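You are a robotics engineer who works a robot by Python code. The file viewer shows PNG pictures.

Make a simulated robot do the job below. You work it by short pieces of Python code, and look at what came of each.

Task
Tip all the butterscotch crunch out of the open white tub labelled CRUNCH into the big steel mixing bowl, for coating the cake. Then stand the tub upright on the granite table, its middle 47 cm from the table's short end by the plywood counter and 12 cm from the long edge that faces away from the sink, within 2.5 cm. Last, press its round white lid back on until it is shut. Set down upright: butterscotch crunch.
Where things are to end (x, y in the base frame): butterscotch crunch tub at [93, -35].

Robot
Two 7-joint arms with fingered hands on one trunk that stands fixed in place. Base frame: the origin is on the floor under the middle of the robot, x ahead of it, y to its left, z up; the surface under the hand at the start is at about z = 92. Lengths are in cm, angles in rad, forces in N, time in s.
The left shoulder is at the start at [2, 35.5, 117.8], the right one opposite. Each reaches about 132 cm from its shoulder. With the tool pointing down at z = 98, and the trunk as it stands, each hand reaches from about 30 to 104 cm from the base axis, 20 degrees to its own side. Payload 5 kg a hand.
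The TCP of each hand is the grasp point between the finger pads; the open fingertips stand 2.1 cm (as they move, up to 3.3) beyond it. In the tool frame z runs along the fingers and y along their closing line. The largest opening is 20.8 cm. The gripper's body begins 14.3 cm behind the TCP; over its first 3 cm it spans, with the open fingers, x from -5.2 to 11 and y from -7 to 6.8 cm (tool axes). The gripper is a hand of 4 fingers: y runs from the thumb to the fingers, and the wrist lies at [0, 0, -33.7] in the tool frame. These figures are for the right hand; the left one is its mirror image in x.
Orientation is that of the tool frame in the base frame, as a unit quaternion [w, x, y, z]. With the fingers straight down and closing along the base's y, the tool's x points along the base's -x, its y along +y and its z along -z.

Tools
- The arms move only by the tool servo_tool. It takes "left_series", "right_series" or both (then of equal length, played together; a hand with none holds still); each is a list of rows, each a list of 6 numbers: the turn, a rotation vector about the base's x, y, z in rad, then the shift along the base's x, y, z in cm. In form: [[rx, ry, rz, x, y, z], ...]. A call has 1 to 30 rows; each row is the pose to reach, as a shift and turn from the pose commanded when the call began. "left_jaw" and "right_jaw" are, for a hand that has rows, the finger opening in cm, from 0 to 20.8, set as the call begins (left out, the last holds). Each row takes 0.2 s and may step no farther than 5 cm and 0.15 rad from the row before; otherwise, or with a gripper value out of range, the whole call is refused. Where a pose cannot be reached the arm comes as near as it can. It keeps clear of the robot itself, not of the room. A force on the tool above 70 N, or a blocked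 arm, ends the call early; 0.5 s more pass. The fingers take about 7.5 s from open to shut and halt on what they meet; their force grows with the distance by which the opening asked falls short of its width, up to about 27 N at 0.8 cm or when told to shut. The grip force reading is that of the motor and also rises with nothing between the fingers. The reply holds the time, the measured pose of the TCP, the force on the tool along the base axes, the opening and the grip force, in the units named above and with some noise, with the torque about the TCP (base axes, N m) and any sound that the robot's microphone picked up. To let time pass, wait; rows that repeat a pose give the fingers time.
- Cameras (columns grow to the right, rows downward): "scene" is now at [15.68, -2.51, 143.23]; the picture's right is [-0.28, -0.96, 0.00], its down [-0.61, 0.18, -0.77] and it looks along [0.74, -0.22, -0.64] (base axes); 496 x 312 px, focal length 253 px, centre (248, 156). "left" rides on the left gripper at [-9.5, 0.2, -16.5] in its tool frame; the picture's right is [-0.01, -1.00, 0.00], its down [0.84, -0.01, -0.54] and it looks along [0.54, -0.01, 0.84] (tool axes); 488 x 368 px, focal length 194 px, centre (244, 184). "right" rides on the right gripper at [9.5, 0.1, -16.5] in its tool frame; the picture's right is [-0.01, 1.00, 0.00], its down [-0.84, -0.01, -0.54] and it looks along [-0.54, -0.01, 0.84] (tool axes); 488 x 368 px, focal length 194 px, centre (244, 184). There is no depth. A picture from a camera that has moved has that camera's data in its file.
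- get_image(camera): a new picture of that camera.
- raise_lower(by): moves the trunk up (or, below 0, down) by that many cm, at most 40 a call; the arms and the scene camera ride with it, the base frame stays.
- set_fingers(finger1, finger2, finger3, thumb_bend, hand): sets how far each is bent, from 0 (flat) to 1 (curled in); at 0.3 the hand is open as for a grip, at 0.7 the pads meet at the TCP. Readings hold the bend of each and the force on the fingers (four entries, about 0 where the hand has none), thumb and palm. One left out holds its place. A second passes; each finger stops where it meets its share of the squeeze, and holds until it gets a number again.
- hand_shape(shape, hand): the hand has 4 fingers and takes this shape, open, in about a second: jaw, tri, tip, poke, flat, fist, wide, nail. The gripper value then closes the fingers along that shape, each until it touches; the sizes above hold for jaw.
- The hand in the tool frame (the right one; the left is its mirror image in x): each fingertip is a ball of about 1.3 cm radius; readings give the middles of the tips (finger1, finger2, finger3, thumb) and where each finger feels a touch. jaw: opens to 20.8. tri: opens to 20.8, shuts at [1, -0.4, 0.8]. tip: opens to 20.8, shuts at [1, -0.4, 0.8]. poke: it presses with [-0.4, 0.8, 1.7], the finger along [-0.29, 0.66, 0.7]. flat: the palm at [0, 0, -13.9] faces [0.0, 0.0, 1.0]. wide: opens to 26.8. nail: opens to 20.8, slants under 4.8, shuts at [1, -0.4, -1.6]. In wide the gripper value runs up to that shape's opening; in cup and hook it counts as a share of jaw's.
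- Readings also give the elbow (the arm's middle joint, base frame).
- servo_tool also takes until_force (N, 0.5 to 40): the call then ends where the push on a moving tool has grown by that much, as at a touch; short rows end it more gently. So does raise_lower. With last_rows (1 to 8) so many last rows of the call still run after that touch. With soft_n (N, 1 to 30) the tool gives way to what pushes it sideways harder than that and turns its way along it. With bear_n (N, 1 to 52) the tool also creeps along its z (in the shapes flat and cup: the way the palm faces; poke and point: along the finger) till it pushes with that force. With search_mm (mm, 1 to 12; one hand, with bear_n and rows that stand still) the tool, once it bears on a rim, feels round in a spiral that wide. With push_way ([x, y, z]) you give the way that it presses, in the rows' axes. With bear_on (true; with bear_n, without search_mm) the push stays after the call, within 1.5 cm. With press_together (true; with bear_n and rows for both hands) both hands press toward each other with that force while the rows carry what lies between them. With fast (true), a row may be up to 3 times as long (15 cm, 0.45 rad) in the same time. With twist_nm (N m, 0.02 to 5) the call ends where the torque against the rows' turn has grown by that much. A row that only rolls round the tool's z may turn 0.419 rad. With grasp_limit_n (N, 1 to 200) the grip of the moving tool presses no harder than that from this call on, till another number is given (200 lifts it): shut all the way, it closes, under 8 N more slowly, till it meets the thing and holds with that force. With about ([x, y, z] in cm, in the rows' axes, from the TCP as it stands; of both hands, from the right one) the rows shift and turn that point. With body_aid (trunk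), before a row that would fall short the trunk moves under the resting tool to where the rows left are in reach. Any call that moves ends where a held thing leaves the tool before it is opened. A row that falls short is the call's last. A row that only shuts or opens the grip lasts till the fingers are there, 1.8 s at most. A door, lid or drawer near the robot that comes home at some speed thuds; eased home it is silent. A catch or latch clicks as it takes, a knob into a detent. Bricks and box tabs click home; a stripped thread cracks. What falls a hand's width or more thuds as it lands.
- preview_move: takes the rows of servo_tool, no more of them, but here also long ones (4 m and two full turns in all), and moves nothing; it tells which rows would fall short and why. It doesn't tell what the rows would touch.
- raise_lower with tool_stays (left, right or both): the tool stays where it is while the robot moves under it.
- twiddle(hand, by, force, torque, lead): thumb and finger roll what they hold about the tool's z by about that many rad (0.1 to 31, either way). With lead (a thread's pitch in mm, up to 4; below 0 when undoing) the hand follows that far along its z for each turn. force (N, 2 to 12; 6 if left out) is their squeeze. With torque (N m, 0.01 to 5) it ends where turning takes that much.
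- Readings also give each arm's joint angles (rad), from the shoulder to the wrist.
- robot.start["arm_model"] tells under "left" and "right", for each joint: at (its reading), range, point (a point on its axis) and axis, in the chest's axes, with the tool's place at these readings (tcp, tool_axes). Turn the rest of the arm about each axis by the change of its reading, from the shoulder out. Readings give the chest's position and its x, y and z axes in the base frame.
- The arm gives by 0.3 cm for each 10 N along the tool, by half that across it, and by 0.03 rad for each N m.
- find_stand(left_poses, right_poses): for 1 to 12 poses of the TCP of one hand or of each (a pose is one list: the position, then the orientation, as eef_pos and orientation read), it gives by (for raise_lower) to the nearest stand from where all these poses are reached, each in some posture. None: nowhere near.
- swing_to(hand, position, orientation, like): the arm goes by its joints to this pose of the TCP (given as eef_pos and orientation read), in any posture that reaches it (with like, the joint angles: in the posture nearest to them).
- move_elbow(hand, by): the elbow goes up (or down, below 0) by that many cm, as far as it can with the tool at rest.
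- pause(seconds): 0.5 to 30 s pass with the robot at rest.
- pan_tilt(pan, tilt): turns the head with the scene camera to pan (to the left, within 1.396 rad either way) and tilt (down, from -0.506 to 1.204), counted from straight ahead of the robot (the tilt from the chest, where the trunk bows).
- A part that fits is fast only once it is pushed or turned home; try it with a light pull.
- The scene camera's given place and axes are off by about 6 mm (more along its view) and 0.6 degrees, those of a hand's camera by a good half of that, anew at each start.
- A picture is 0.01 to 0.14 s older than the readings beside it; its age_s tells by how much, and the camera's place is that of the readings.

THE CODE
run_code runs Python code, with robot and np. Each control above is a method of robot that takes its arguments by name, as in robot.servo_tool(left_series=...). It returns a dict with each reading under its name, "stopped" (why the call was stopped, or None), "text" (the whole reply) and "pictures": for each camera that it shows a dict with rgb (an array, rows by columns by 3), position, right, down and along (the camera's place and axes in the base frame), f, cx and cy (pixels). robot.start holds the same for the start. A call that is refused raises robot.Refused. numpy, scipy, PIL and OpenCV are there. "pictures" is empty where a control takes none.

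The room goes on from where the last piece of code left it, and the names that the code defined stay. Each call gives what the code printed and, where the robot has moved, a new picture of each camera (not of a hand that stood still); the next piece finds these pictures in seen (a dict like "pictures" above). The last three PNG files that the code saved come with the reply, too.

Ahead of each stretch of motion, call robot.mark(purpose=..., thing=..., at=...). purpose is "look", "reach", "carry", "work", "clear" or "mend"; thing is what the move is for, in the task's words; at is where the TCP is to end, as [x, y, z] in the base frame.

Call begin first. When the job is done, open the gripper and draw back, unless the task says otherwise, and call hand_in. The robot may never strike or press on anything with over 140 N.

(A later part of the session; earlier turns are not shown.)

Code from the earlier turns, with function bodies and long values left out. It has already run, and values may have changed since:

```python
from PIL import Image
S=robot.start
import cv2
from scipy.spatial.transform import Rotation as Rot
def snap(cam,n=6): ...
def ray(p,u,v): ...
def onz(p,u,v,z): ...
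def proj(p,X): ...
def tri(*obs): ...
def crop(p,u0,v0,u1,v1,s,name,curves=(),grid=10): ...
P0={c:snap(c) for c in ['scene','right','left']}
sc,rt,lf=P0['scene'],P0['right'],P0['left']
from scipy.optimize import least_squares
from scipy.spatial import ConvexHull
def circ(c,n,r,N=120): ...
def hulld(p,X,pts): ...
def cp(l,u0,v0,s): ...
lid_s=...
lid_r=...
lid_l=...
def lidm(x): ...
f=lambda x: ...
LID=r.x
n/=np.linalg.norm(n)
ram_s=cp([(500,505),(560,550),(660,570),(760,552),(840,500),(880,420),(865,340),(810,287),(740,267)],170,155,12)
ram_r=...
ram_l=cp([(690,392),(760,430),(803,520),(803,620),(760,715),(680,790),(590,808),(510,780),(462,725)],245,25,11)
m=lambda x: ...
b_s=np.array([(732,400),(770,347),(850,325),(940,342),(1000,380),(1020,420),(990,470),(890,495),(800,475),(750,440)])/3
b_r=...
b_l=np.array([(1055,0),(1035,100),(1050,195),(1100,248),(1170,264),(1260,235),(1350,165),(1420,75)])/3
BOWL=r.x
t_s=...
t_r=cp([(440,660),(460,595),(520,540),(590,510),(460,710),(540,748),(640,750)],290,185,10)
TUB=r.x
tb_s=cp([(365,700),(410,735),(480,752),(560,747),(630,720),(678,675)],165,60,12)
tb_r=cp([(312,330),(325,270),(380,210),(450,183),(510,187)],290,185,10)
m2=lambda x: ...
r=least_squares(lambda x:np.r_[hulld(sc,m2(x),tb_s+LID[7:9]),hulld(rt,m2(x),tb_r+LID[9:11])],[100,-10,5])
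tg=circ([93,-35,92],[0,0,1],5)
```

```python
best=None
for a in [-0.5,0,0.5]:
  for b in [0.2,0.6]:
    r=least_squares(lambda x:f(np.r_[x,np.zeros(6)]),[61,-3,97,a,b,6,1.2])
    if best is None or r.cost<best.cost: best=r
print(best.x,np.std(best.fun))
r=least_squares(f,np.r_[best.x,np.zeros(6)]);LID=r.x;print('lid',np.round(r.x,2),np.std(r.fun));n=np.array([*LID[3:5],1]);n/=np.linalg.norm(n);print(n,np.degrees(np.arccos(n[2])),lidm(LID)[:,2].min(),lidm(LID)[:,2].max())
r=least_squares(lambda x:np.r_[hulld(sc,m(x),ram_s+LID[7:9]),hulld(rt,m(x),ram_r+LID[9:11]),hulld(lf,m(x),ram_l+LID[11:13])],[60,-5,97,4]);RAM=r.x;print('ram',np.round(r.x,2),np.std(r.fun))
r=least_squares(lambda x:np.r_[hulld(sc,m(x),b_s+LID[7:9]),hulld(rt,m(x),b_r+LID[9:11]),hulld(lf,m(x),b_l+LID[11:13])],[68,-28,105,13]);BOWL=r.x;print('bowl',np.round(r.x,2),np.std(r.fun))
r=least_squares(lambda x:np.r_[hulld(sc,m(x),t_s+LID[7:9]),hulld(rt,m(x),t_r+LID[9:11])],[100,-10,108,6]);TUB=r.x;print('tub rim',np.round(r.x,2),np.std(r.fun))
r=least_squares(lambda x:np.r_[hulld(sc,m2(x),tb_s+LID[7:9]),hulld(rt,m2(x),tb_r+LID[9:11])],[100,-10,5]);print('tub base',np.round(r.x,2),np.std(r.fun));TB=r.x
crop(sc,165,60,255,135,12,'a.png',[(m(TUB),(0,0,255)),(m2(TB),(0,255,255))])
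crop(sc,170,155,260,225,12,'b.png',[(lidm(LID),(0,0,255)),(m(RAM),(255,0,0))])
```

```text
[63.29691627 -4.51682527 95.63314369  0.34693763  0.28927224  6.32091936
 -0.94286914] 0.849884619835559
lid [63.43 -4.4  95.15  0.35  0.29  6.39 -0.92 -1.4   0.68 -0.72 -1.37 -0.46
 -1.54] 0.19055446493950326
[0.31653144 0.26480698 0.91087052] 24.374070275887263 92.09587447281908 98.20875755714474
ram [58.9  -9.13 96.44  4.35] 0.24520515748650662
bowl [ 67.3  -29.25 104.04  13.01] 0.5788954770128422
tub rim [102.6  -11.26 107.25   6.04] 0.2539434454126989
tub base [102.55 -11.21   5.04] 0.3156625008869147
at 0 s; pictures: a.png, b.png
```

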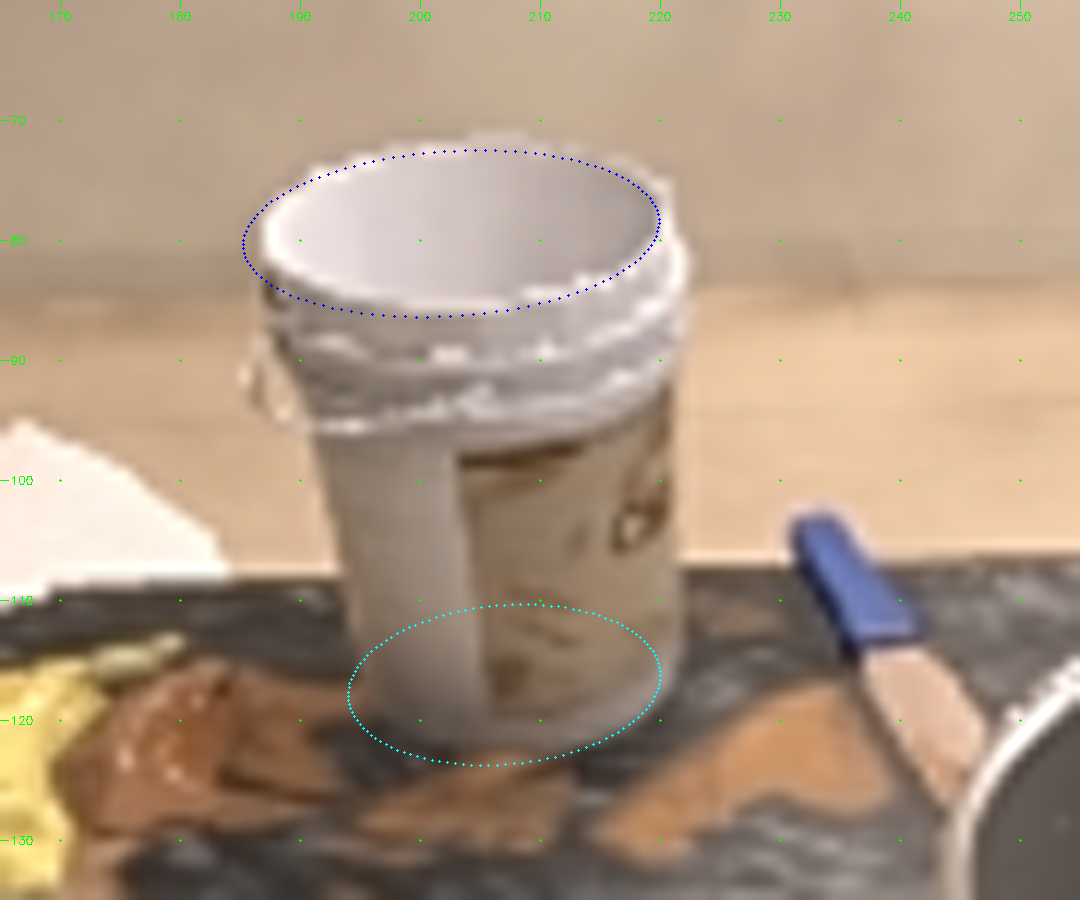

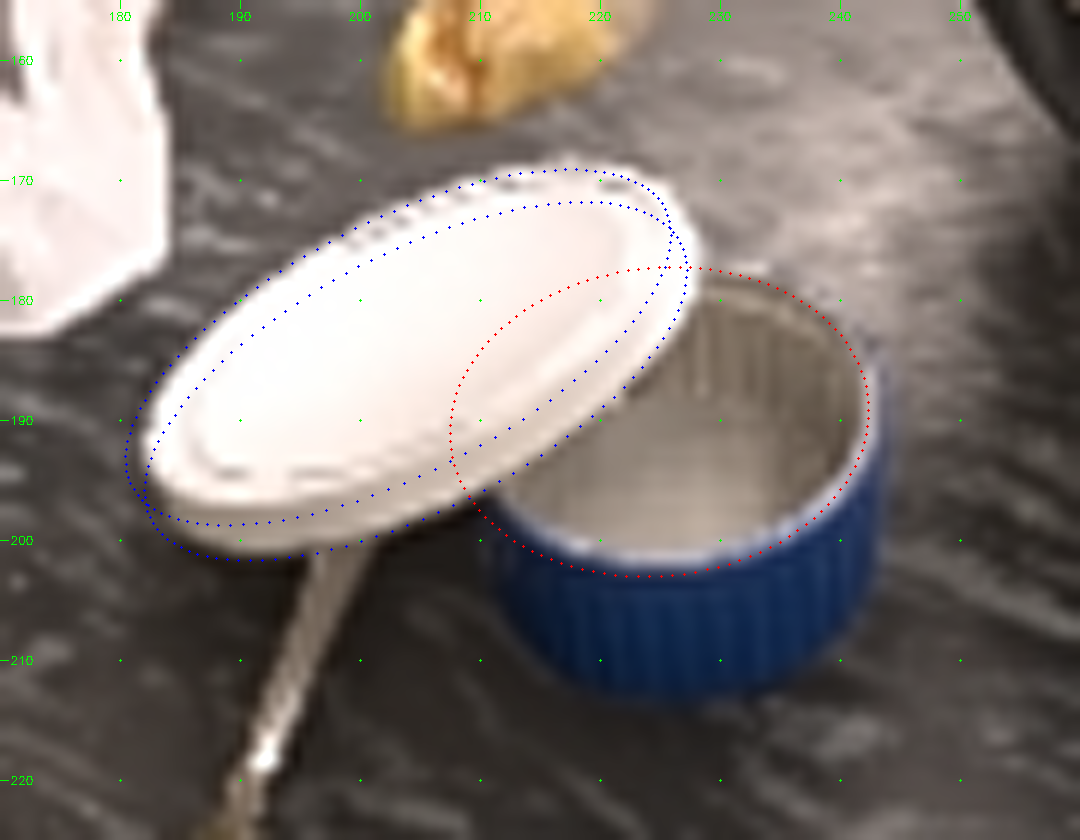

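```python
# counter top edge: intersect planes from two views
def plane(p,a,b):
    o,d1=ray(p,*a);_,d2=ray(p,*b);n=np.cross(d1,d2);n/=np.linalg.norm(n);return n,n@o
n1,c1=plane(sc,(0,530/3),(412/3,104/3))
for uv in [(65/3,0),(235/3,408/3)]:
    o,d=ray(lf,*uv);print('counter edge',o+d*(c1-n1@o)/(n1@d))
for z in (105,110,115): print(z,onz(sc,412/3,104/3,z),onz(sc,0,530/3,z))
for n_,(u,v) in dict(clothN=(505,548),clothF=(510,440),butterN=(470,412),butterF=(510,360),choc=(540,388),chocR=(575,378),blob=(635,495),spoonh=(592,606),spoonm=(572,668)).items(): print(n_,onz(sc,u/3,v/3,92))
print('spoon',onz(lf,269,90,92.5),onz(lf,265,107,92.5),onz(rt,385,71,92.5),onz(rt,396,50,92.5))
print('cloth',tri((sc,520/3,420/3),(lf,700/3,0)))
def qR(q): return Rot.from_quat([q[1],q[2],q[3],q[0]])
def Rq(R): q=R.as_quat(); return [q[3],q[0],q[1],q[2]]
def side(az,ph):
    a,p=np.radians([az,ph]);z=np.array([np.cos(a)*np.cos(p),np.sin(a)*np.cos(p),-np.sin(p)]);y=np.array([-np.sin(a),np.cos(a),0]);return Rot.from_matrix(np.c_[np.cross(y,z),y,z])
CMD={h:(np.array(S[h+'_eef_pos'],float),qR(S[h+'_orientation'])) for h in ['left','right']}
def rows_of(h,poses):
    p0,R0=CMD[h];return [[*(R*R0.inv()).as_rotvec(),*(np.array(p)-p0)] for p,R in poses]
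def roll(R,t): return R*Rot.from_rotvec([0,0,np.radians(t)])
for az,azp,azs in [(-45,-50,-70),(-60,-60,-75),(-80,-60,-75)]:
    Rg=side(az,20);zg=Rg.apply([0,0,1]);g=np.array([102.6,-11.2,98.5])
    poses=[(g-zg*18+[0,0,6],Rg),(g,Rg),(g+[0,0,12],Rg),([76,-22,115],roll(side(azp,20),40)),([73,-24,115],roll(side(azp,15),90)),([70,-27,116],roll(side(azp,10),150)),([73,-24,115],roll(side(azp,15),90)),([80,-26,115],roll(side(azp,20),30)),([93,-35,108],side(azs,20)),([93,-35,98.5],side(azs,20))]
    r=robot.preview_move(left_series=rows_of('left',poses));print(az,r['text'])
print(r.keys())
```

```text
counter edge [89.8557745  58.97973224 85.93220154]
counter edge [54.10748411 70.83633714 82.693845  ]
105 [180.2241253   14.37364718 105.        ] [ 68.24973451  37.87092063 105.        ]
110 [158.70383687  12.16547988 110.        ] [ 61.37427878  32.58960744 110.        ]
115 [137.18354845   9.95731258 115.        ] [ 54.49882305  27.30829425 115.        ]
clothN [70.00802799  5.0080131  92.        ]
clothF [86.95311322  3.6888411  92.        ]
butterN [93.73517216  7.87244659 92.        ]
butterF [104.17148534   2.81317452  92.        ]
choc [96.55368504 -0.34441354 92.        ]
chocR [97.60019382 -4.67610948 92.        ]
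blob [73.9971519 -8.0119549 92.       ]
spoonh [60.69663936 -1.90963699 92.        ]
spoonm [54.72838555  0.47738896 92.        ]
spoon [57.34990582 -0.90412662 92.5       ] [52.96545226  0.85090614 92.5       ] [58.22792055 -0.41843744 92.5       ] [54.33803497  1.38192529 92.5       ]
cloth (array([ 76.38910929,   3.1960584 , 101.55361538]), [1.7242579609546158, 1.7242579609546165])
-45 every row is in reach
left fingertips at the last pose, as now bent (base frame): [[104.6, -32.6, 101.0], [104.0, -30.7, 95.5], [82.0, -38.7, 95.5], [82.6, -40.6, 100.9]]
-60 every row is in reach
left fingertips at the last pose, as now bent (base frame): [[104.8, -33.6, 101.0], [104.3, -31.7, 95.5], [81.7, -37.7, 95.5], [82.2, -39.6, 100.9]]
-80 every row is in reach
left fingertips at the last pose, as now bent (base frame): [[104.8, -33.6, 101.0], [104.3, -31.7, 95.5], [81.7, -37.7, 95.5], [82.2, -39.6, 100.9]]
dict_keys(['stopped', 'text', 'every row is in reach', 'left fingertips at the last pose, as now bent (base frame)', 'pictures'])
at 0 s; pictures: scene
```

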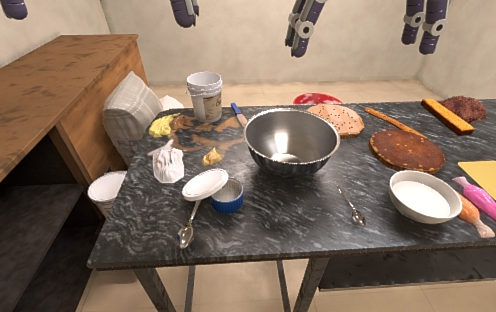

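```python
from scipy.interpolate import CubicSpline, PchipInterpolator
from scipy.spatial.transform import RotationSpline, Slerp
def path(h,wps,v=3.5,w=0.11,n=None,ease=True):
    P=[CMD[h]]+[(np.array(p,float),R) for p,R in wps]
    d=[max(np.linalg.norm(P[i+1][0]-P[i][0])/v,(P[i+1][1]*P[i][1].inv()).magnitude()/w,1e-3) for i in range(len(P)-1)]
    t=np.r_[0,np.cumsum(d)]
    Q=[p[1].as_quat() for p in P]
    for i in range(1,len(Q)):
        if Q[i]@Q[i-1]<0: Q[i]=-Q[i]
    ps=PchipInterpolator(t,np.array([p[0] for p in P]));qs=PchipInterpolator(t,np.array(Q))
    if n is None: n=int(np.ceil(t[-1]))+(2 if ease else 0)
    wt=np.ones(n)
    if ease and n>=5: wt[[0,-1]]=0.35;wt[[1,-2]]=0.7
    s=np.cumsum(wt)/wt.sum()*t[-1]
    return [(ps(x),Rot.from_quat(qs(x))) for x in s]
def steps(h,poses):
    P=[CMD[h]]+poses
    return len(poses),round(max(np.linalg.norm(P[i+1][0]-P[i][0]) for i in range(len(poses))),2),round(max((P[i+1][1]*P[i][1].inv()).magnitude() for i in range(len(poses))),3)
LAST=S
def show(r,hs):
    print('t',r['time_s'],'stopped',r['stopped'])
    for h in hs:
        print(h,{k[len(h)+1:]:r[k] for k in r if k.startswith(h+'_')})
    for k in r:
        if not k.startswith(('left_','right_')) and k not in('text','pictures','time_s','stopped','chest axes','head pan, tilt','trunk travel left (down, up)'): print(k,r[k])
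def go(left=None,right=None,quiet=False,**kw):
    global LAST
    d={h:p for h,p in (('left',left),('right',right)) if p is not None}
    r=robot.servo_tool(**{h+'_series':[list(map(float,x)) for x in rows_of(h,p)] for h,p in d.items()},**kw)
    for h,p in d.items():
        if r['stopped'] or 'bear_n' in kw or 'soft_n' in kw: CMD[h]=(np.array(r[h+'_eef_pos'],float),qR(r[h+'_orientation']))
        else: CMD[h]=(np.array(p[-1][0],float),p[-1][1])
    LAST=r
    if not quiet or r['stopped']: show(r,d)
    return r
AZ=-60;PH=20
Rg=side(AZ,PH);zg=Rg.apply([0,0,1]);G=np.array([102.6,-11.2,98.5])
pre=G-zg*15+[0,0,6]
pp=path('left',[(pre,side(AZ,32))],v=3.8,w=0.12)
print(pre,steps('left',pp),robot.preview_move(left_series=rows_of('left',pp))['text'])
robot.mark(purpose='reach',thing='butterscotch crunch tub',at=G.tolist())
r=go(left=pp,left_jaw=17)
```

```text
[ 95.55230534   1.00696522 109.63030215] (15, np.float64(3.68), 0.102) every row is in reach
left fingertips at the last pose, as now bent (base frame): [[106.8, 5.0, 111.7], [105.3, 7.7, 106.8], [85.0, -4.0, 106.7], [86.6, -6.7, 111.7]]
t 3.5 stopped None
left {'eef_pos': [95.49, 1.14, 109.67], 'orientation': [0.417, 0.439, 0.758, -0.243], 'contact_force': [-0.1, 0.1, -0.4], 'moment': [0.0, -0.05, 0.05], 'gripper_width': 16.64, 'finger_force': 0.1, 'shape': 'jaw', 'bend': [0.37, 0.37, 0.38, 0.38], 'finger forces': [0.0, 0.0, 0.0, 0.0, 0.0, 0.0], 'fingertips': [[-3.0, 9.65, 0.86], [2.85, 9.72, 0.75], [2.93, -9.74, 0.77], [-2.9, -9.72, 0.78]], 'joint angles': [1.595, 0.529, -1.407, 1.375, -1.333, 0.764, -1.862], 'elbow': [47.66, 58.1, 119.26]}
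left joints allow a turn about the tool's z of [1.047, -5.934]
chest position [0.1, -0.07, 117.74]
at 4 s; pictures: scene, left
```

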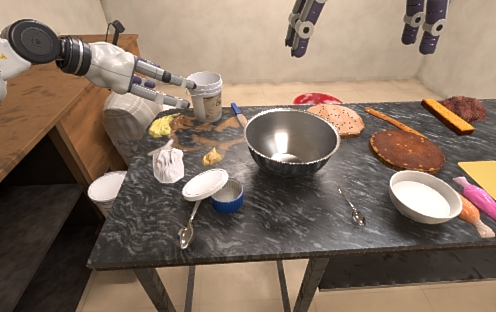

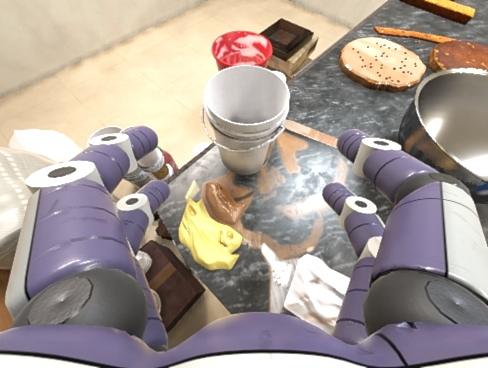

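```python
L1=snap('left');S1=snap('scene')
print({a:b for a,b in L1.items() if a!='rgb'})
crop(L1,185,55,310,185,8,'a.png',[(m(TUB),(0,0,255)),(m2(TB),(0,255,255))])
crop(S1,0,5,250,150,5,'b.png',grid=20)
AM=S['arm_model']
def fk(h,q,chest=(0.09,-0.07,117.72)):
    M=AM[h];R=np.eye(3);t=np.zeros(3);pts=[]
    for i in range(7):
        a=np.array(M['axis'][i]);p=np.array(M['point'][i]);pts.append(R@p+t)
        Ri=Rot.from_rotvec(a/np.linalg.norm(a)*(q[i]-M['at'][i])).as_matrix()
        t=R@(p-Ri@p)+t;R=R@Ri
    return R@np.array(M['tcp'])+t+chest,Rot.from_matrix(R@np.array(M['tool_axes']).T),np.array(pts)+chest
q=np.array(LAST['left_joint angles']);p,R,pts=fk('left',q);print(p,Rq(R),pts[3])
def ik(h,p,R,q0,chest=(0.09,-0.07,117.72)):
    lo,hi=np.array(AM[h]['range']).T;lo=lo+0.05;hi=hi-0.05
    def f(q):
        a,B,_=fk(h,q,chest);return np.r_[a-p,(B*R.inv()).as_rotvec()*30,(q-q0)*0.3]
    r=least_squares(f,np.clip(q0,lo+1e-3,hi-1e-3),bounds=(lo,hi));return r.x,np.linalg.norm(r.fun[:6])
def sim(h,poses,q,every=3,chest=(0.09,-0.07,117.72)):
    for i,(p,R) in enumerate(poses):
        q,e=ik(h,p,R,q,chest)
        if i%every==0 or i==len(poses)-1: print(i,np.round(p,1),np.round(q,2),round(e,2),np.round(fk(h,q,chest)[2][3]))
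    return q
for sg,azp in [(1,-45),(-1,-60)]:
    print(sg,azp)
    pd=Rot.from_euler('z',azp-90*sg,degrees=True).apply([1,0,0]);B=np.array([67.3,-29.2,115])
    sim('left',path('left',[(G,Rg),(G+[0,0,12],Rg),(B-pd*10,roll(side(azp,20),40*sg)),(B-pd*9,roll(side(azp,15),90*sg)),(B-pd*3,roll(side(azp,10),150*sg))]),q,4)
```

```text
{'position': array([ 91.13,   8.91, 126.59]), 'right': array([-0.8639, -0.5033,  0.0147]), 'down': array([-0.4609,  0.7787, -0.4257]), 'along': array([ 0.2029, -0.3746, -0.9047]), 'f': 194.3, 'cx': 244.0, 'cy': 184.0, 'age_s': 0.046}
[ 95.54916054   1.02640552 109.6763784 ] [np.float64(0.4177613010605298), np.float64(0.4383525840154225), np.float64(0.7577772010346938), np.float64(-0.24309714316552675)] [ 47.90728094  58.01657089 119.43687391]
1 -45
0 [ 96.3  -0.3 107.8] [ 1.56  0.51 -1.41  1.37 -1.35  0.71 -1.87] 0.0 [ 48.  57. 118.]
4 [102.2 -10.4  98.8] [ 1.36  0.31 -1.33  1.14 -1.31  0.5  -2.12] 0.0 [ 51.  48. 108.]
8 [102.6 -11.2 109.2] [ 1.47  0.3  -1.32  1.13 -1.31  0.56 -2.04] 0.0 [ 52.  47. 114.]
12 [ 93.3 -14.7 113.3] [ 1.59  0.38 -1.46  1.47 -1.79  0.49 -1.5 ] 0.01 [ 51.  51. 119.]
16 [ 76.4 -21.2 114.9] [ 1.6   0.33 -1.42  1.9  -2.47  0.89 -1.08] 0.0 [ 51.  49. 120.]
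20 [ 74.1 -22.4 115. ] [ 1.71  0.29 -1.53  1.95 -2.55  0.95 -1.25] 0.0 [ 51.  47. 125.]
24 [ 73.8 -22.7 115. ] [ 1.82  0.3  -1.67  1.96 -2.65  0.86 -1.53] 0.0 [ 50.  47. 129.]
28 [ 73.  -23.5 115. ] [ 1.75  0.3  -1.66  1.99 -2.81  0.88 -1.87] 0.01 [ 51.  47. 126.]
32 [ 71.2 -25.3 115. ] [ 1.4   0.24 -1.32  2.   -2.81  1.03 -2.7 ] 0.54 [ 52.  44. 110.]
36 [ 69.4 -27.1 115. ] [ 1.55  0.22 -1.46  2.01 -2.81  1.03 -2.87] 0.94 [ 53.  43. 117.]
-1 -60
0 [ 96.3  -0.3 107.8] [ 1.56  0.51 -1.41  1.37 -1.35  0.72 -1.87] 0.0 [ 48.  57. 118.]
4 [102.1 -10.4  98.8] [ 1.36  0.31 -1.33  1.14 -1.31  0.5  -2.12] 0.0 [ 51.  48. 108.]
8 [102.6 -11.2 109. ] [ 1.47  0.3  -1.32  1.13 -1.31  0.56 -2.04] 0.0 [ 52.  47. 114.]
12 [ 96.7 -14.3 112.5] [ 1.57  0.35 -1.43  1.32 -1.45  0.49 -1.68] 0.0 [ 51.  49. 118.]
16 [ 80.3 -22.9 114. ] [ 1.56  0.34 -1.4   1.71 -2.1   0.62 -0.76] 0.0 [ 51.  49. 118.]
20 [ 64.1 -31.4 114.8] [ 1.47  0.18 -1.28  1.94 -2.41  0.96 -0.21] 0.0 [ 53.  41. 113.]
24 [ 58.7 -34.2 115. ] [ 1.37  0.08 -1.22  2.   -2.52  1.09  0.07] 0.0 [ 52.  36. 109.]
28 [ 59. -34. 115.] [ 1.19  0.04 -1.11  2.02 -2.61  1.12  0.36] 0.0 [ 50.  34. 100.]
32 [ 59.6 -33.6 115. ] [ 1.04 -0.03 -0.99  2.02 -2.65  1.19  0.64] 0.0 [47. 31. 94.]
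36 [ 61.3 -32.7 115. ] [ 0.91 -0.09 -0.88  2.01 -2.67  1.22  0.87] 0.0 [44. 28. 89.]
40 [ 63.9 -31.2 115. ] [ 0.77 -0.17 -0.75  2.   -2.69  1.2   1.1 ] 0.0 [39. 24. 84.]
42 [ 64.7 -30.7 115. ] [ 0.73 -0.19 -0.71  2.   -2.69  1.2   1.16] 0.0 [37. 23. 83.]
at 4 s; pictures: a.png, b.png
```

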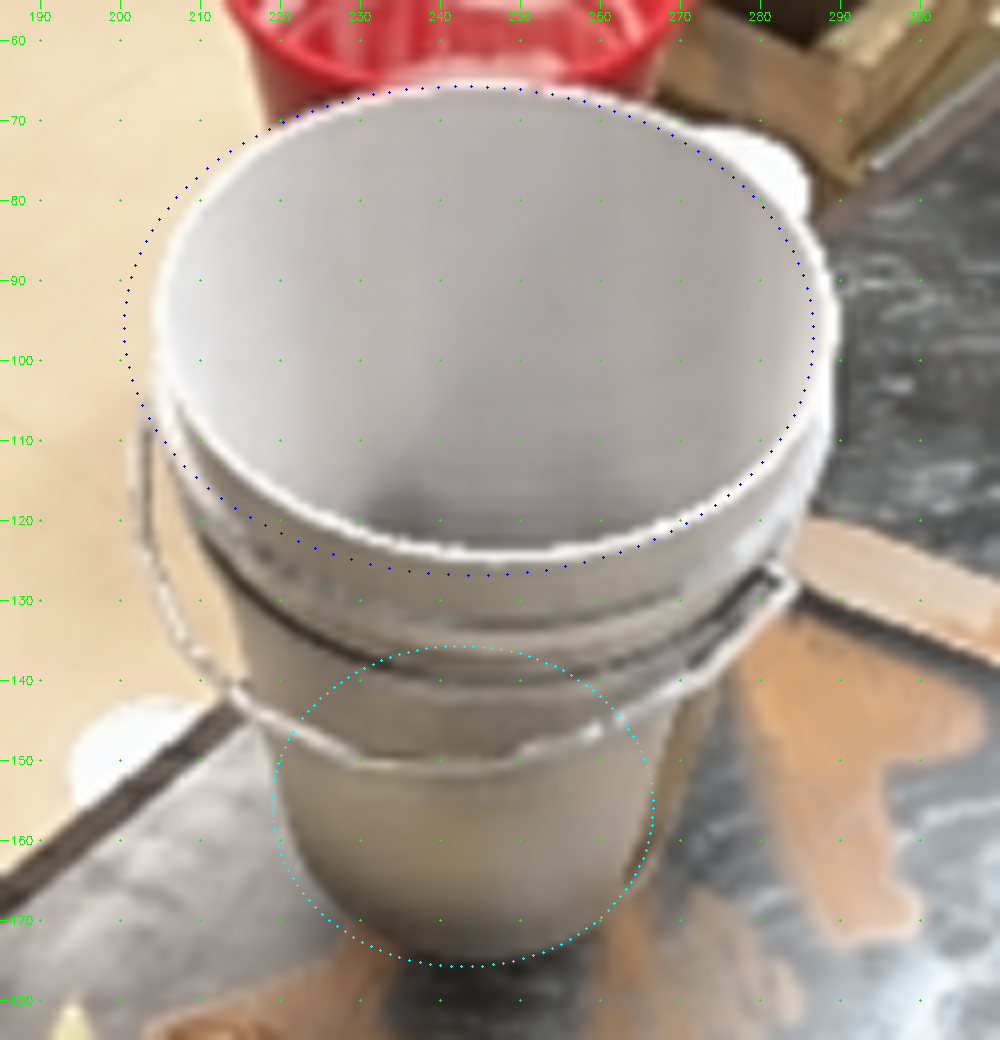

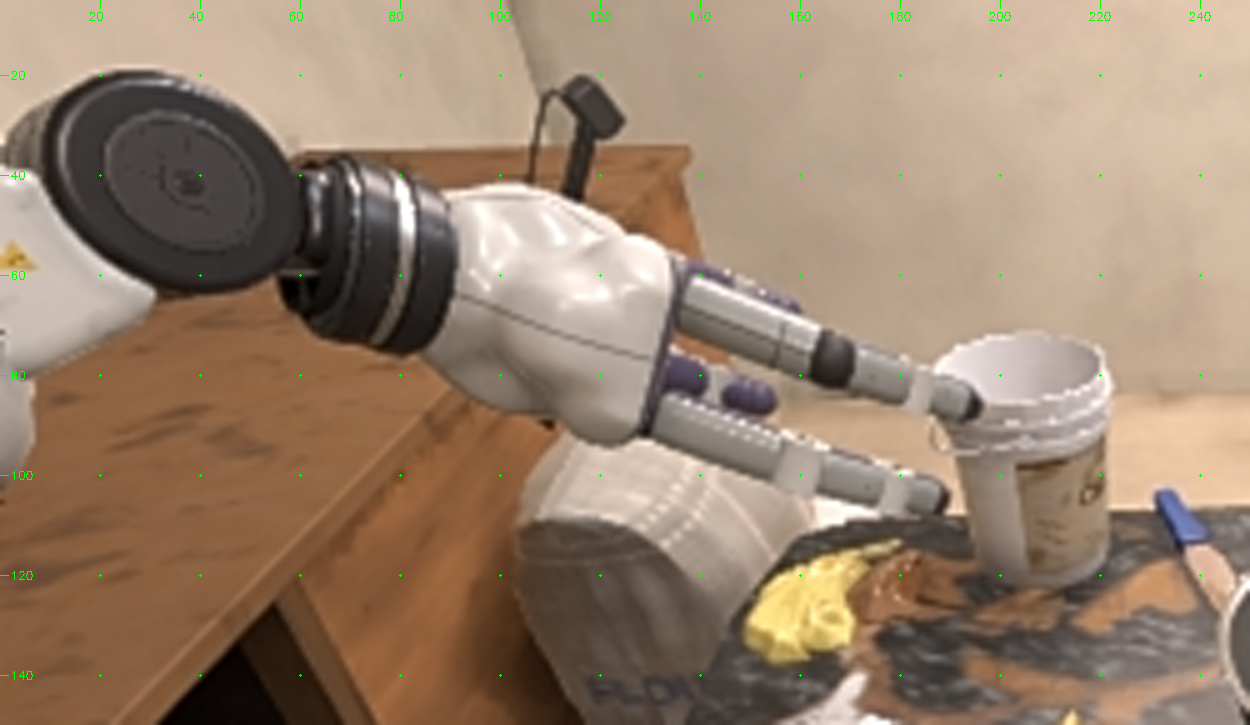

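```python
t_l=cp([(155,315),(185,222),(260,150),(370,97),(490,79),(620,100),(730,155),(800,230),(830,320),(805,420),(730,500),(620,550),(500,563),(380,547),(270,495),(185,410)],185,55,8)
tb_l=cp([(300,860),(350,925),(420,960),(490,970),(560,957),(630,915),(680,845)],185,55,8)
def ff(x):
    a=circ([x[0],x[1],x[2]],[0,0,1],x[3]);b=circ([x[0],x[1],92],[0,0,1],x[4])
    return np.r_[hulld(sc,a,t_s+x[5:7]),hulld(sc,b,tb_s+x[5:7]),hulld(rt,a,t_r+x[7:9]),hulld(rt,b,tb_r+x[7:9]),hulld(L1,a,t_l+x[9:11]),hulld(L1,b,tb_l+x[9:11]),(x[5:11]-LID[7:13])*0.3]
r=least_squares(ff,np.r_[TUB,5,LID[7:13]]);print(np.round(r.x,2),np.std(r.fun));T2=r.x
o=T2[5:7];ol=T2[9:11]
print('bail hinge',tri((sc,205+o[0],93+o[1]),(L1,185+785/8+ol[0],55+580/8+ol[1])))
for z in (102,103,104,105):
    W=np.array([onz(L1,*(uv+ol),z) for uv in cp([(143,450),(150,560),(190,650),(250,712),(360,763),(490,768),(600,730),(700,675),(790,585)],185,55,8)])
    print(z,np.round(np.linalg.norm(W[:,:2]-T2[:2],axis=1),1),np.round(np.degrees(np.arctan2(W[:,1]-T2[1],W[:,0]-T2[0]))),np.round(proj(sc,W)-o,1).tolist())
print('choc top',tri((sc,182,116),(L1,212,184)),'butter',tri((sc,179,113),(L1,194,181)))
```

```text
[102.73 -11.85 107.19   6.02   5.32   0.13   0.67  -2.89  -1.05  -1.95
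  -1.66] 0.3222869091056342
bail hinge (array([ 96.05544328, -10.84710415, 104.82301995]), [0.022293288237012415, 0.022293288237032815])
102 [7.6 7.1 7.  6.9 6.7 6.4 5.8 5.8 6.4] [  17.   41.   61.   78.   98.  120.  141.  165. -166.] [[197.1, 84.6], [191.4, 87.4], [188.0, 90.1], [186.7, 92.5], [187.6, 95.4], [191.7, 97.7], [197.5, 98.8], [204.1, 99.3], [212.9, 98.9]]
103 [7.1 7.  7.2 7.4 7.4 7.1 6.5 6.3 6.4] [  25.   49.   68.   83.  101.  120.  138.  159. -174.] [[195.0, 83.2], [189.4, 85.8], [186.1, 88.5], [184.8, 90.7], [185.7, 93.6], [189.6, 95.8], [195.2, 96.8], [201.7, 97.3], [210.2, 96.9]]
104 [6.8 7.1 7.6 7.9 8.  7.8 7.2 6.8 6.6] [ 33.  56.  74.  87. 103. 120. 136. 154. 178.] [[192.9, 81.7], [187.4, 84.3], [184.2, 86.8], [182.9, 89.0], [183.7, 91.6], [187.4, 93.7], [192.9, 94.7], [199.1, 95.2], [207.4, 94.8]]
105 [6.7 7.4 8.  8.5 8.7 8.5 7.9 7.4 6.9] [ 42.  63.  79.  91. 105. 120. 133. 149. 170.] [[190.7, 80.2], [185.4, 82.6], [182.2, 85.0], [180.9, 87.1], [181.7, 89.7], [185.2, 91.7], [190.5, 92.6], [196.5, 93.1], [204.5, 92.7]]
choc top (array([103.86126129,  -1.86194292,  93.14947495]), [0.01783774708661327, 0.017837747086607948]) butter (array([107.45880758,  -0.86265466,  92.58953552]), [0.07934605054079731, 0.07934605054080111])
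at 4 s; pictures: none, as the robot has not moved
```

```python
crop(L1,250,230,370,335,8,'a.png')
crop(sc,135,125,200,190,14,'b.png')
crop(lf,200,0,270,60,12,'c.png')
```

```text
at 4 s; pictures: a.png, b.png, c.png
```

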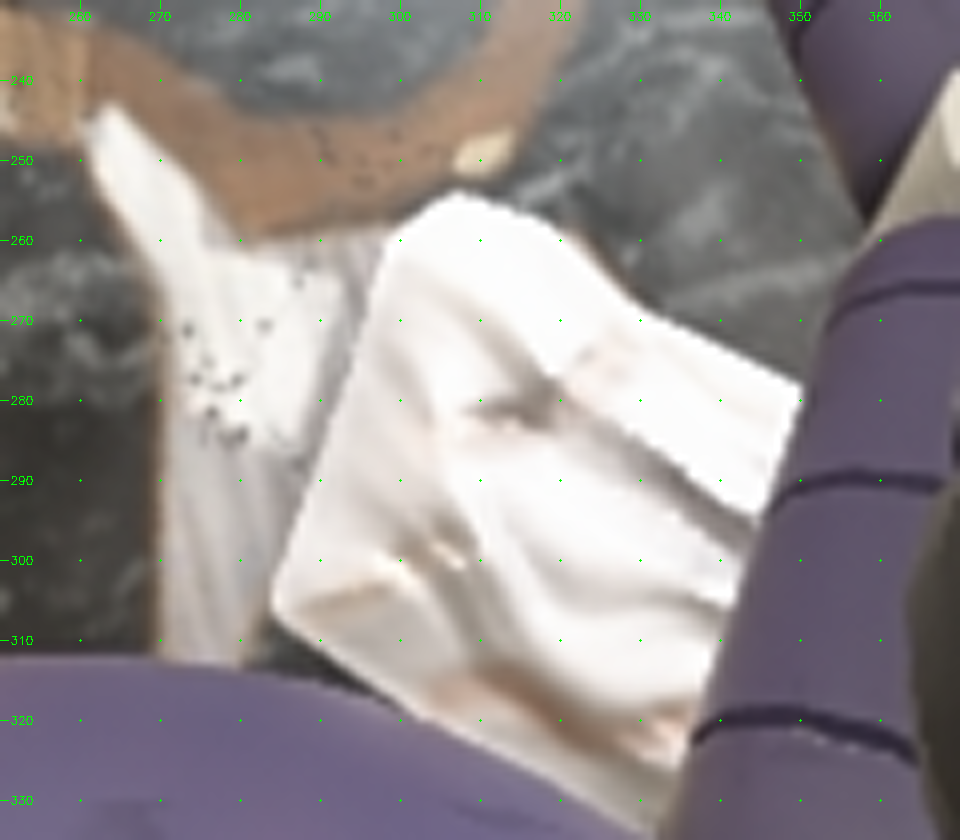

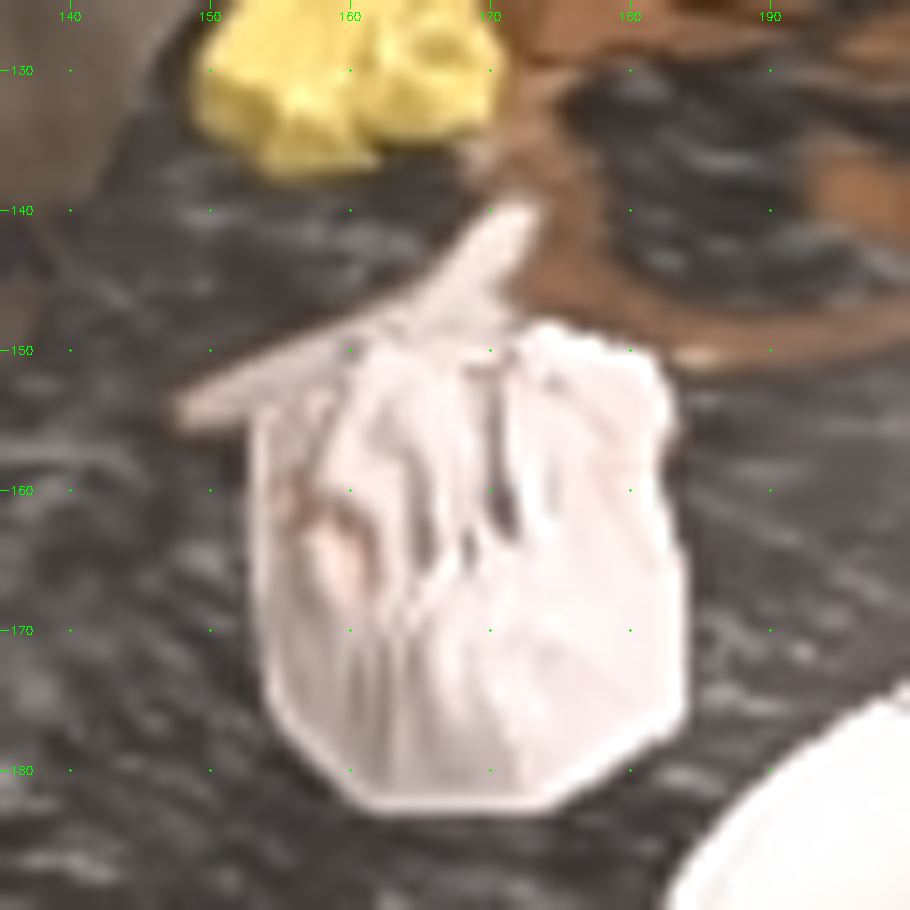

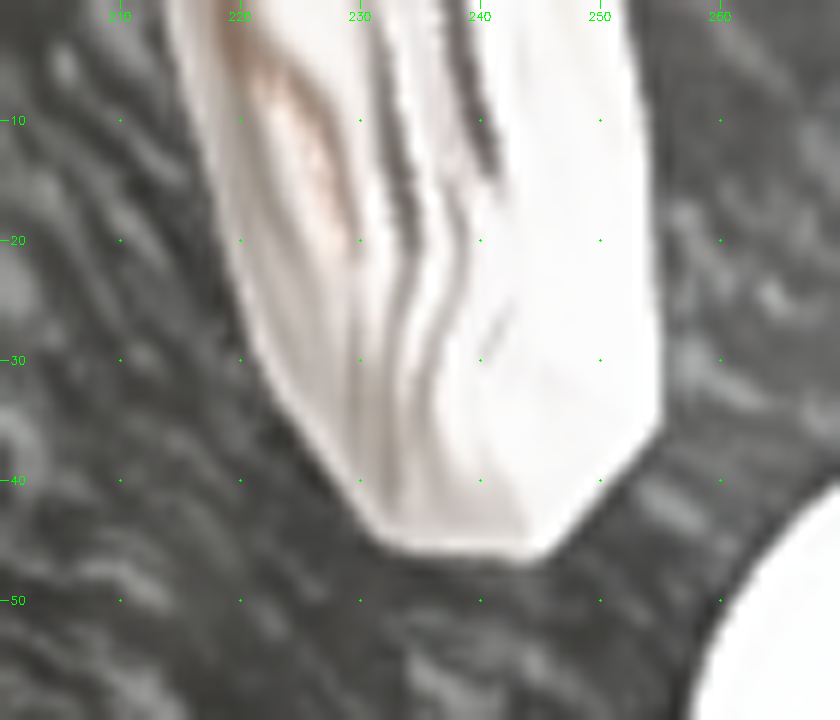

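```python
print(tri((sc,171,163),(lf,241,15)))
AZ=-62;PH=17
Rg=side(AZ,PH);zg=Rg.apply([0,0,1]);dh=np.array([np.cos(np.radians(AZ)),np.sin(np.radians(AZ)),0])
TC=np.array([102.7,-11.7,92.]);G=TC+[0,0,6.2]-0.3*dh
pp=path('left',[(G-dh*7.5+[0,0,2.6],side(AZ,21)),(G,Rg)],v=2.6,w=0.08)
print(steps('left',pp))
r=go(left=pp)
crop(r['pictures']['left'],100,20,400,300,3,'a.png',grid=0)
if not r['stopped']:
    r=go(left=[CMD['left']]*2,left_jaw=7,grasp_limit_n=22)
```

```text
(array([74.69759744,  3.60497698, 95.01414889]), [0.15601907038436966, 0.15601907038436746])
(10, np.float64(2.51), 0.046)
t 6.0 stopped None
left {'eef_pos': [102.46, -11.4, 98.2], 'orientation': [0.51, 0.414, 0.69, -0.305], 'contact_force': [-0.2, -0.2, 0.0], 'moment': [-0.05, -0.05, 0.0], 'gripper_width': 16.64, 'finger_force': 0.1, 'shape': 'jaw', 'bend': [0.37, 0.37, 0.38, 0.38], 'finger forces': [0.0, 0.0, 0.1, 0.0, 0.0, 0.1], 'fingertips': [[-3.0, 9.65, 0.86], [2.98, 9.89, 0.81], [2.93, -9.74, 0.77], [-2.9, -9.72, 0.78]], 'joint angles': [1.292, 0.278, -1.236, 1.08, -1.22, 0.515, -2.318], 'elbow': [50.33, 46.16, 105.23]}
left joints allow a turn about the tool's z of [0.698, -6.283]
chest position [0.09, -0.07, 117.7]
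Traceback (most recent call last):
  File "code11", line 9, in <module>
    crop(r['pictures']['left'],100,20,400,300,3,'a.png',grid=0)
         ~~~~~~~~~~~~~^^^^^^^^
KeyError: 'left'
at 6 s; pictures: scene, left
```

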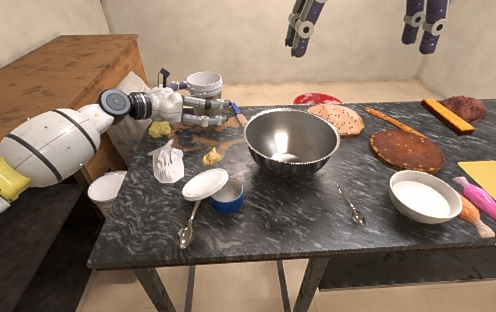

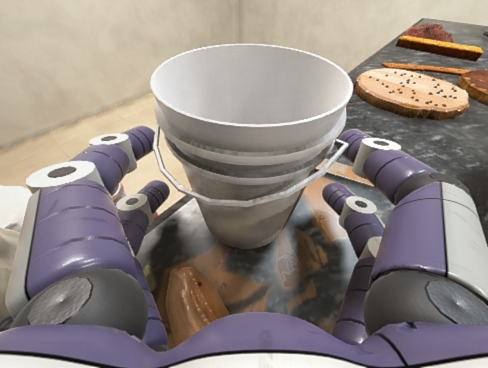

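```python
L2=snap('left',4);POSE2=(np.array(LAST['left_eef_pos']),qR(LAST['left_orientation']))
rim2=np.array([(150.5,82),(163,62),(200,47),(245,43),(290,47.5),(330,61),(352,84),(345,103),(305,121),(250,127),(200,119.5),(163,102)],float)
r=least_squares(lambda x:hulld(L2,circ([x[0],x[1],107.2],[0,0,1],x[2]),rim2),[102.7,-11.7,6]);print(r.x,np.std(r.fun))
crop(L2,130,25,380,260,4,'a.png',[(circ([r.x[0],r.x[1],107.2],[0,0,1],r.x[2]),(0,0,255)),(circ([r.x[0],r.x[1],92],[0,0,1],5.1),(255,0,0))],grid=20)
```

```text
[102.78789085 -12.62439383   6.44462897] 0.43025943715382164
at 6 s; pictures: a.png
```

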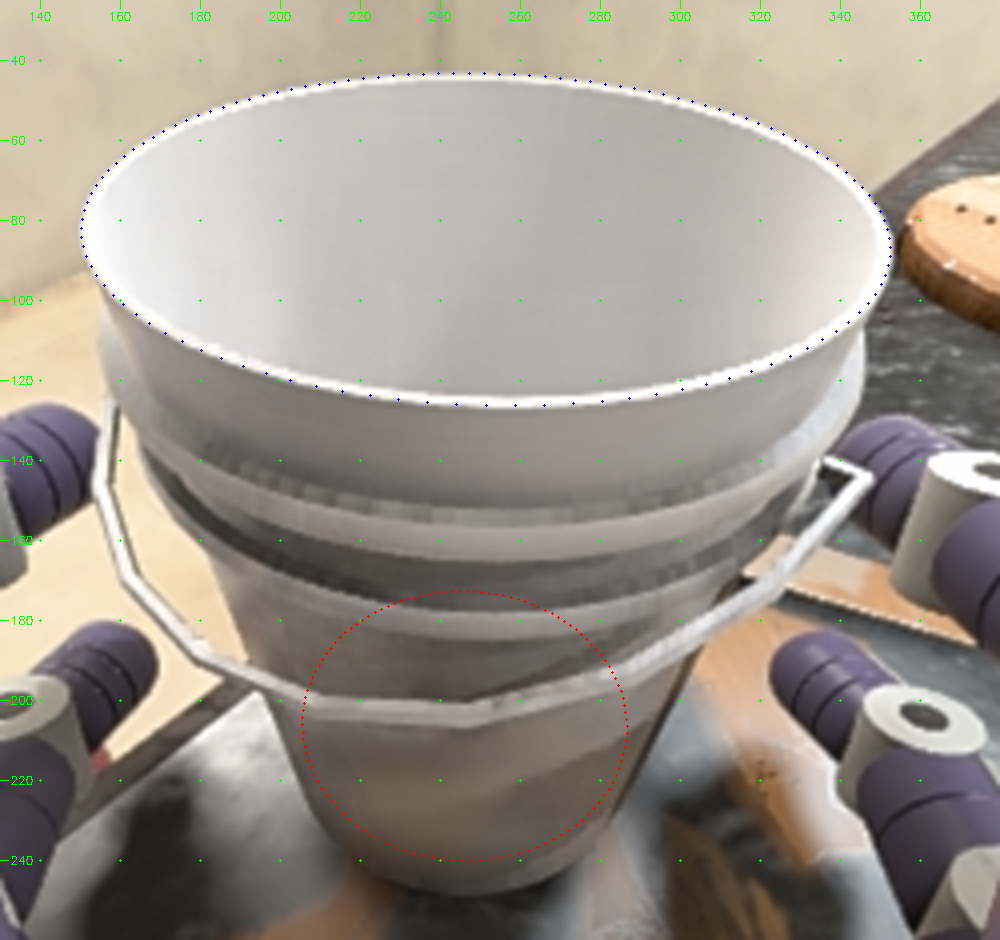

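```python
G=np.array([102.45,-11.65,98.2])
r=go(left=[(G,Rg)]*2,left_jaw=7,grasp_limit_n=22)
```

```text
t 6.8 stopped None
left {'eef_pos': [102.48, -11.56, 98.29], 'orientation': [0.511, 0.413, 0.689, -0.305], 'contact_force': [0.8, 0.2, -0.2], 'moment': [0.02, -0.04, -0.01], 'gripper_width': 13.29, 'finger_force': 0.1, 'shape': 'jaw', 'bend': [0.46, 0.46, 0.47, 0.43], 'finger forces': [0.0, 0.1, 0.0, 0.1, 0.0, 0.0], 'fingertips': [[-2.86, 7.39, 0.85], [2.94, 7.37, 0.89], [2.85, -7.25, 0.82], [-2.93, -8.14, 0.79]], 'joint angles': [1.295, 0.278, -1.241, 1.084, -1.225, 0.51, -2.309], 'elbow': [50.28, 46.22, 104.89]}
left joints allow a turn about the tool's z of [0.698, -6.283]
chest position [0.1, -0.07, 117.7]
at 7 s; pictures: scene, left
```

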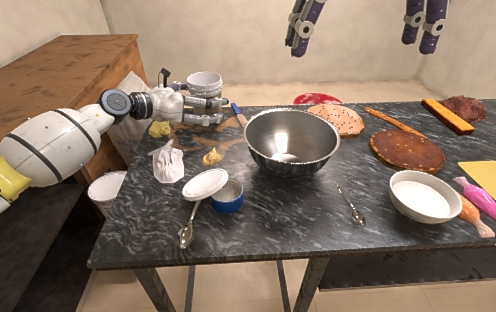

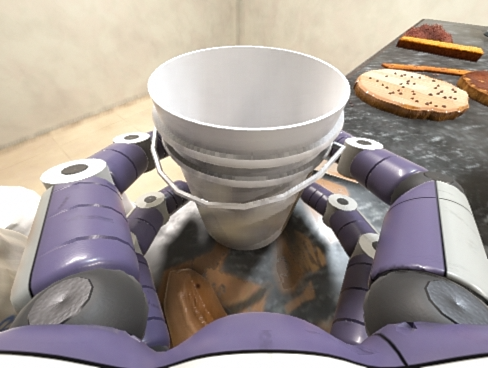

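```python
r=go(left=[(G,Rg)],left_jaw=7,grasp_limit_n=22)
```

```text
t 8.5 stopped None
left {'eef_pos': [102.49, -11.56, 98.27], 'orientation': [0.509, 0.415, 0.69, -0.305], 'contact_force': [1.4, 0.8, -0.3], 'mean force': [0.44, -0.01, -0.45], 'moment': [0.06, 0.06, -0.03], 'gripper_width': 9.53, 'finger_force': 22.1, 'shape': 'jaw', 'bend': [0.52, 0.51, 0.52, 0.52], 'finger forces': [20.5, 21.0, 20.5, 0.0, 20.4, 0.0], 'fingertips': [[-2.9, 6.1, 0.81], [2.91, 6.22, 0.83], [2.89, -6.0, 0.76], [-2.87, -6.0, 0.75]], 'touch': [[-2.98, 5.22, 0.45], [2.89, 5.21, 0.85], [2.91, -5.06, 0.62], [-3.02, -5.09, 0.59]], 'joint angles': [1.295, 0.278, -1.241, 1.082, -1.223, 0.511, -2.309], 'elbow': [50.37, 46.27, 105.19]}
left joints allow a turn about the tool's z of [0.698, -6.283]
chest position [0.1, -0.07, 117.7]
at 9 s; pictures: scene, left
```

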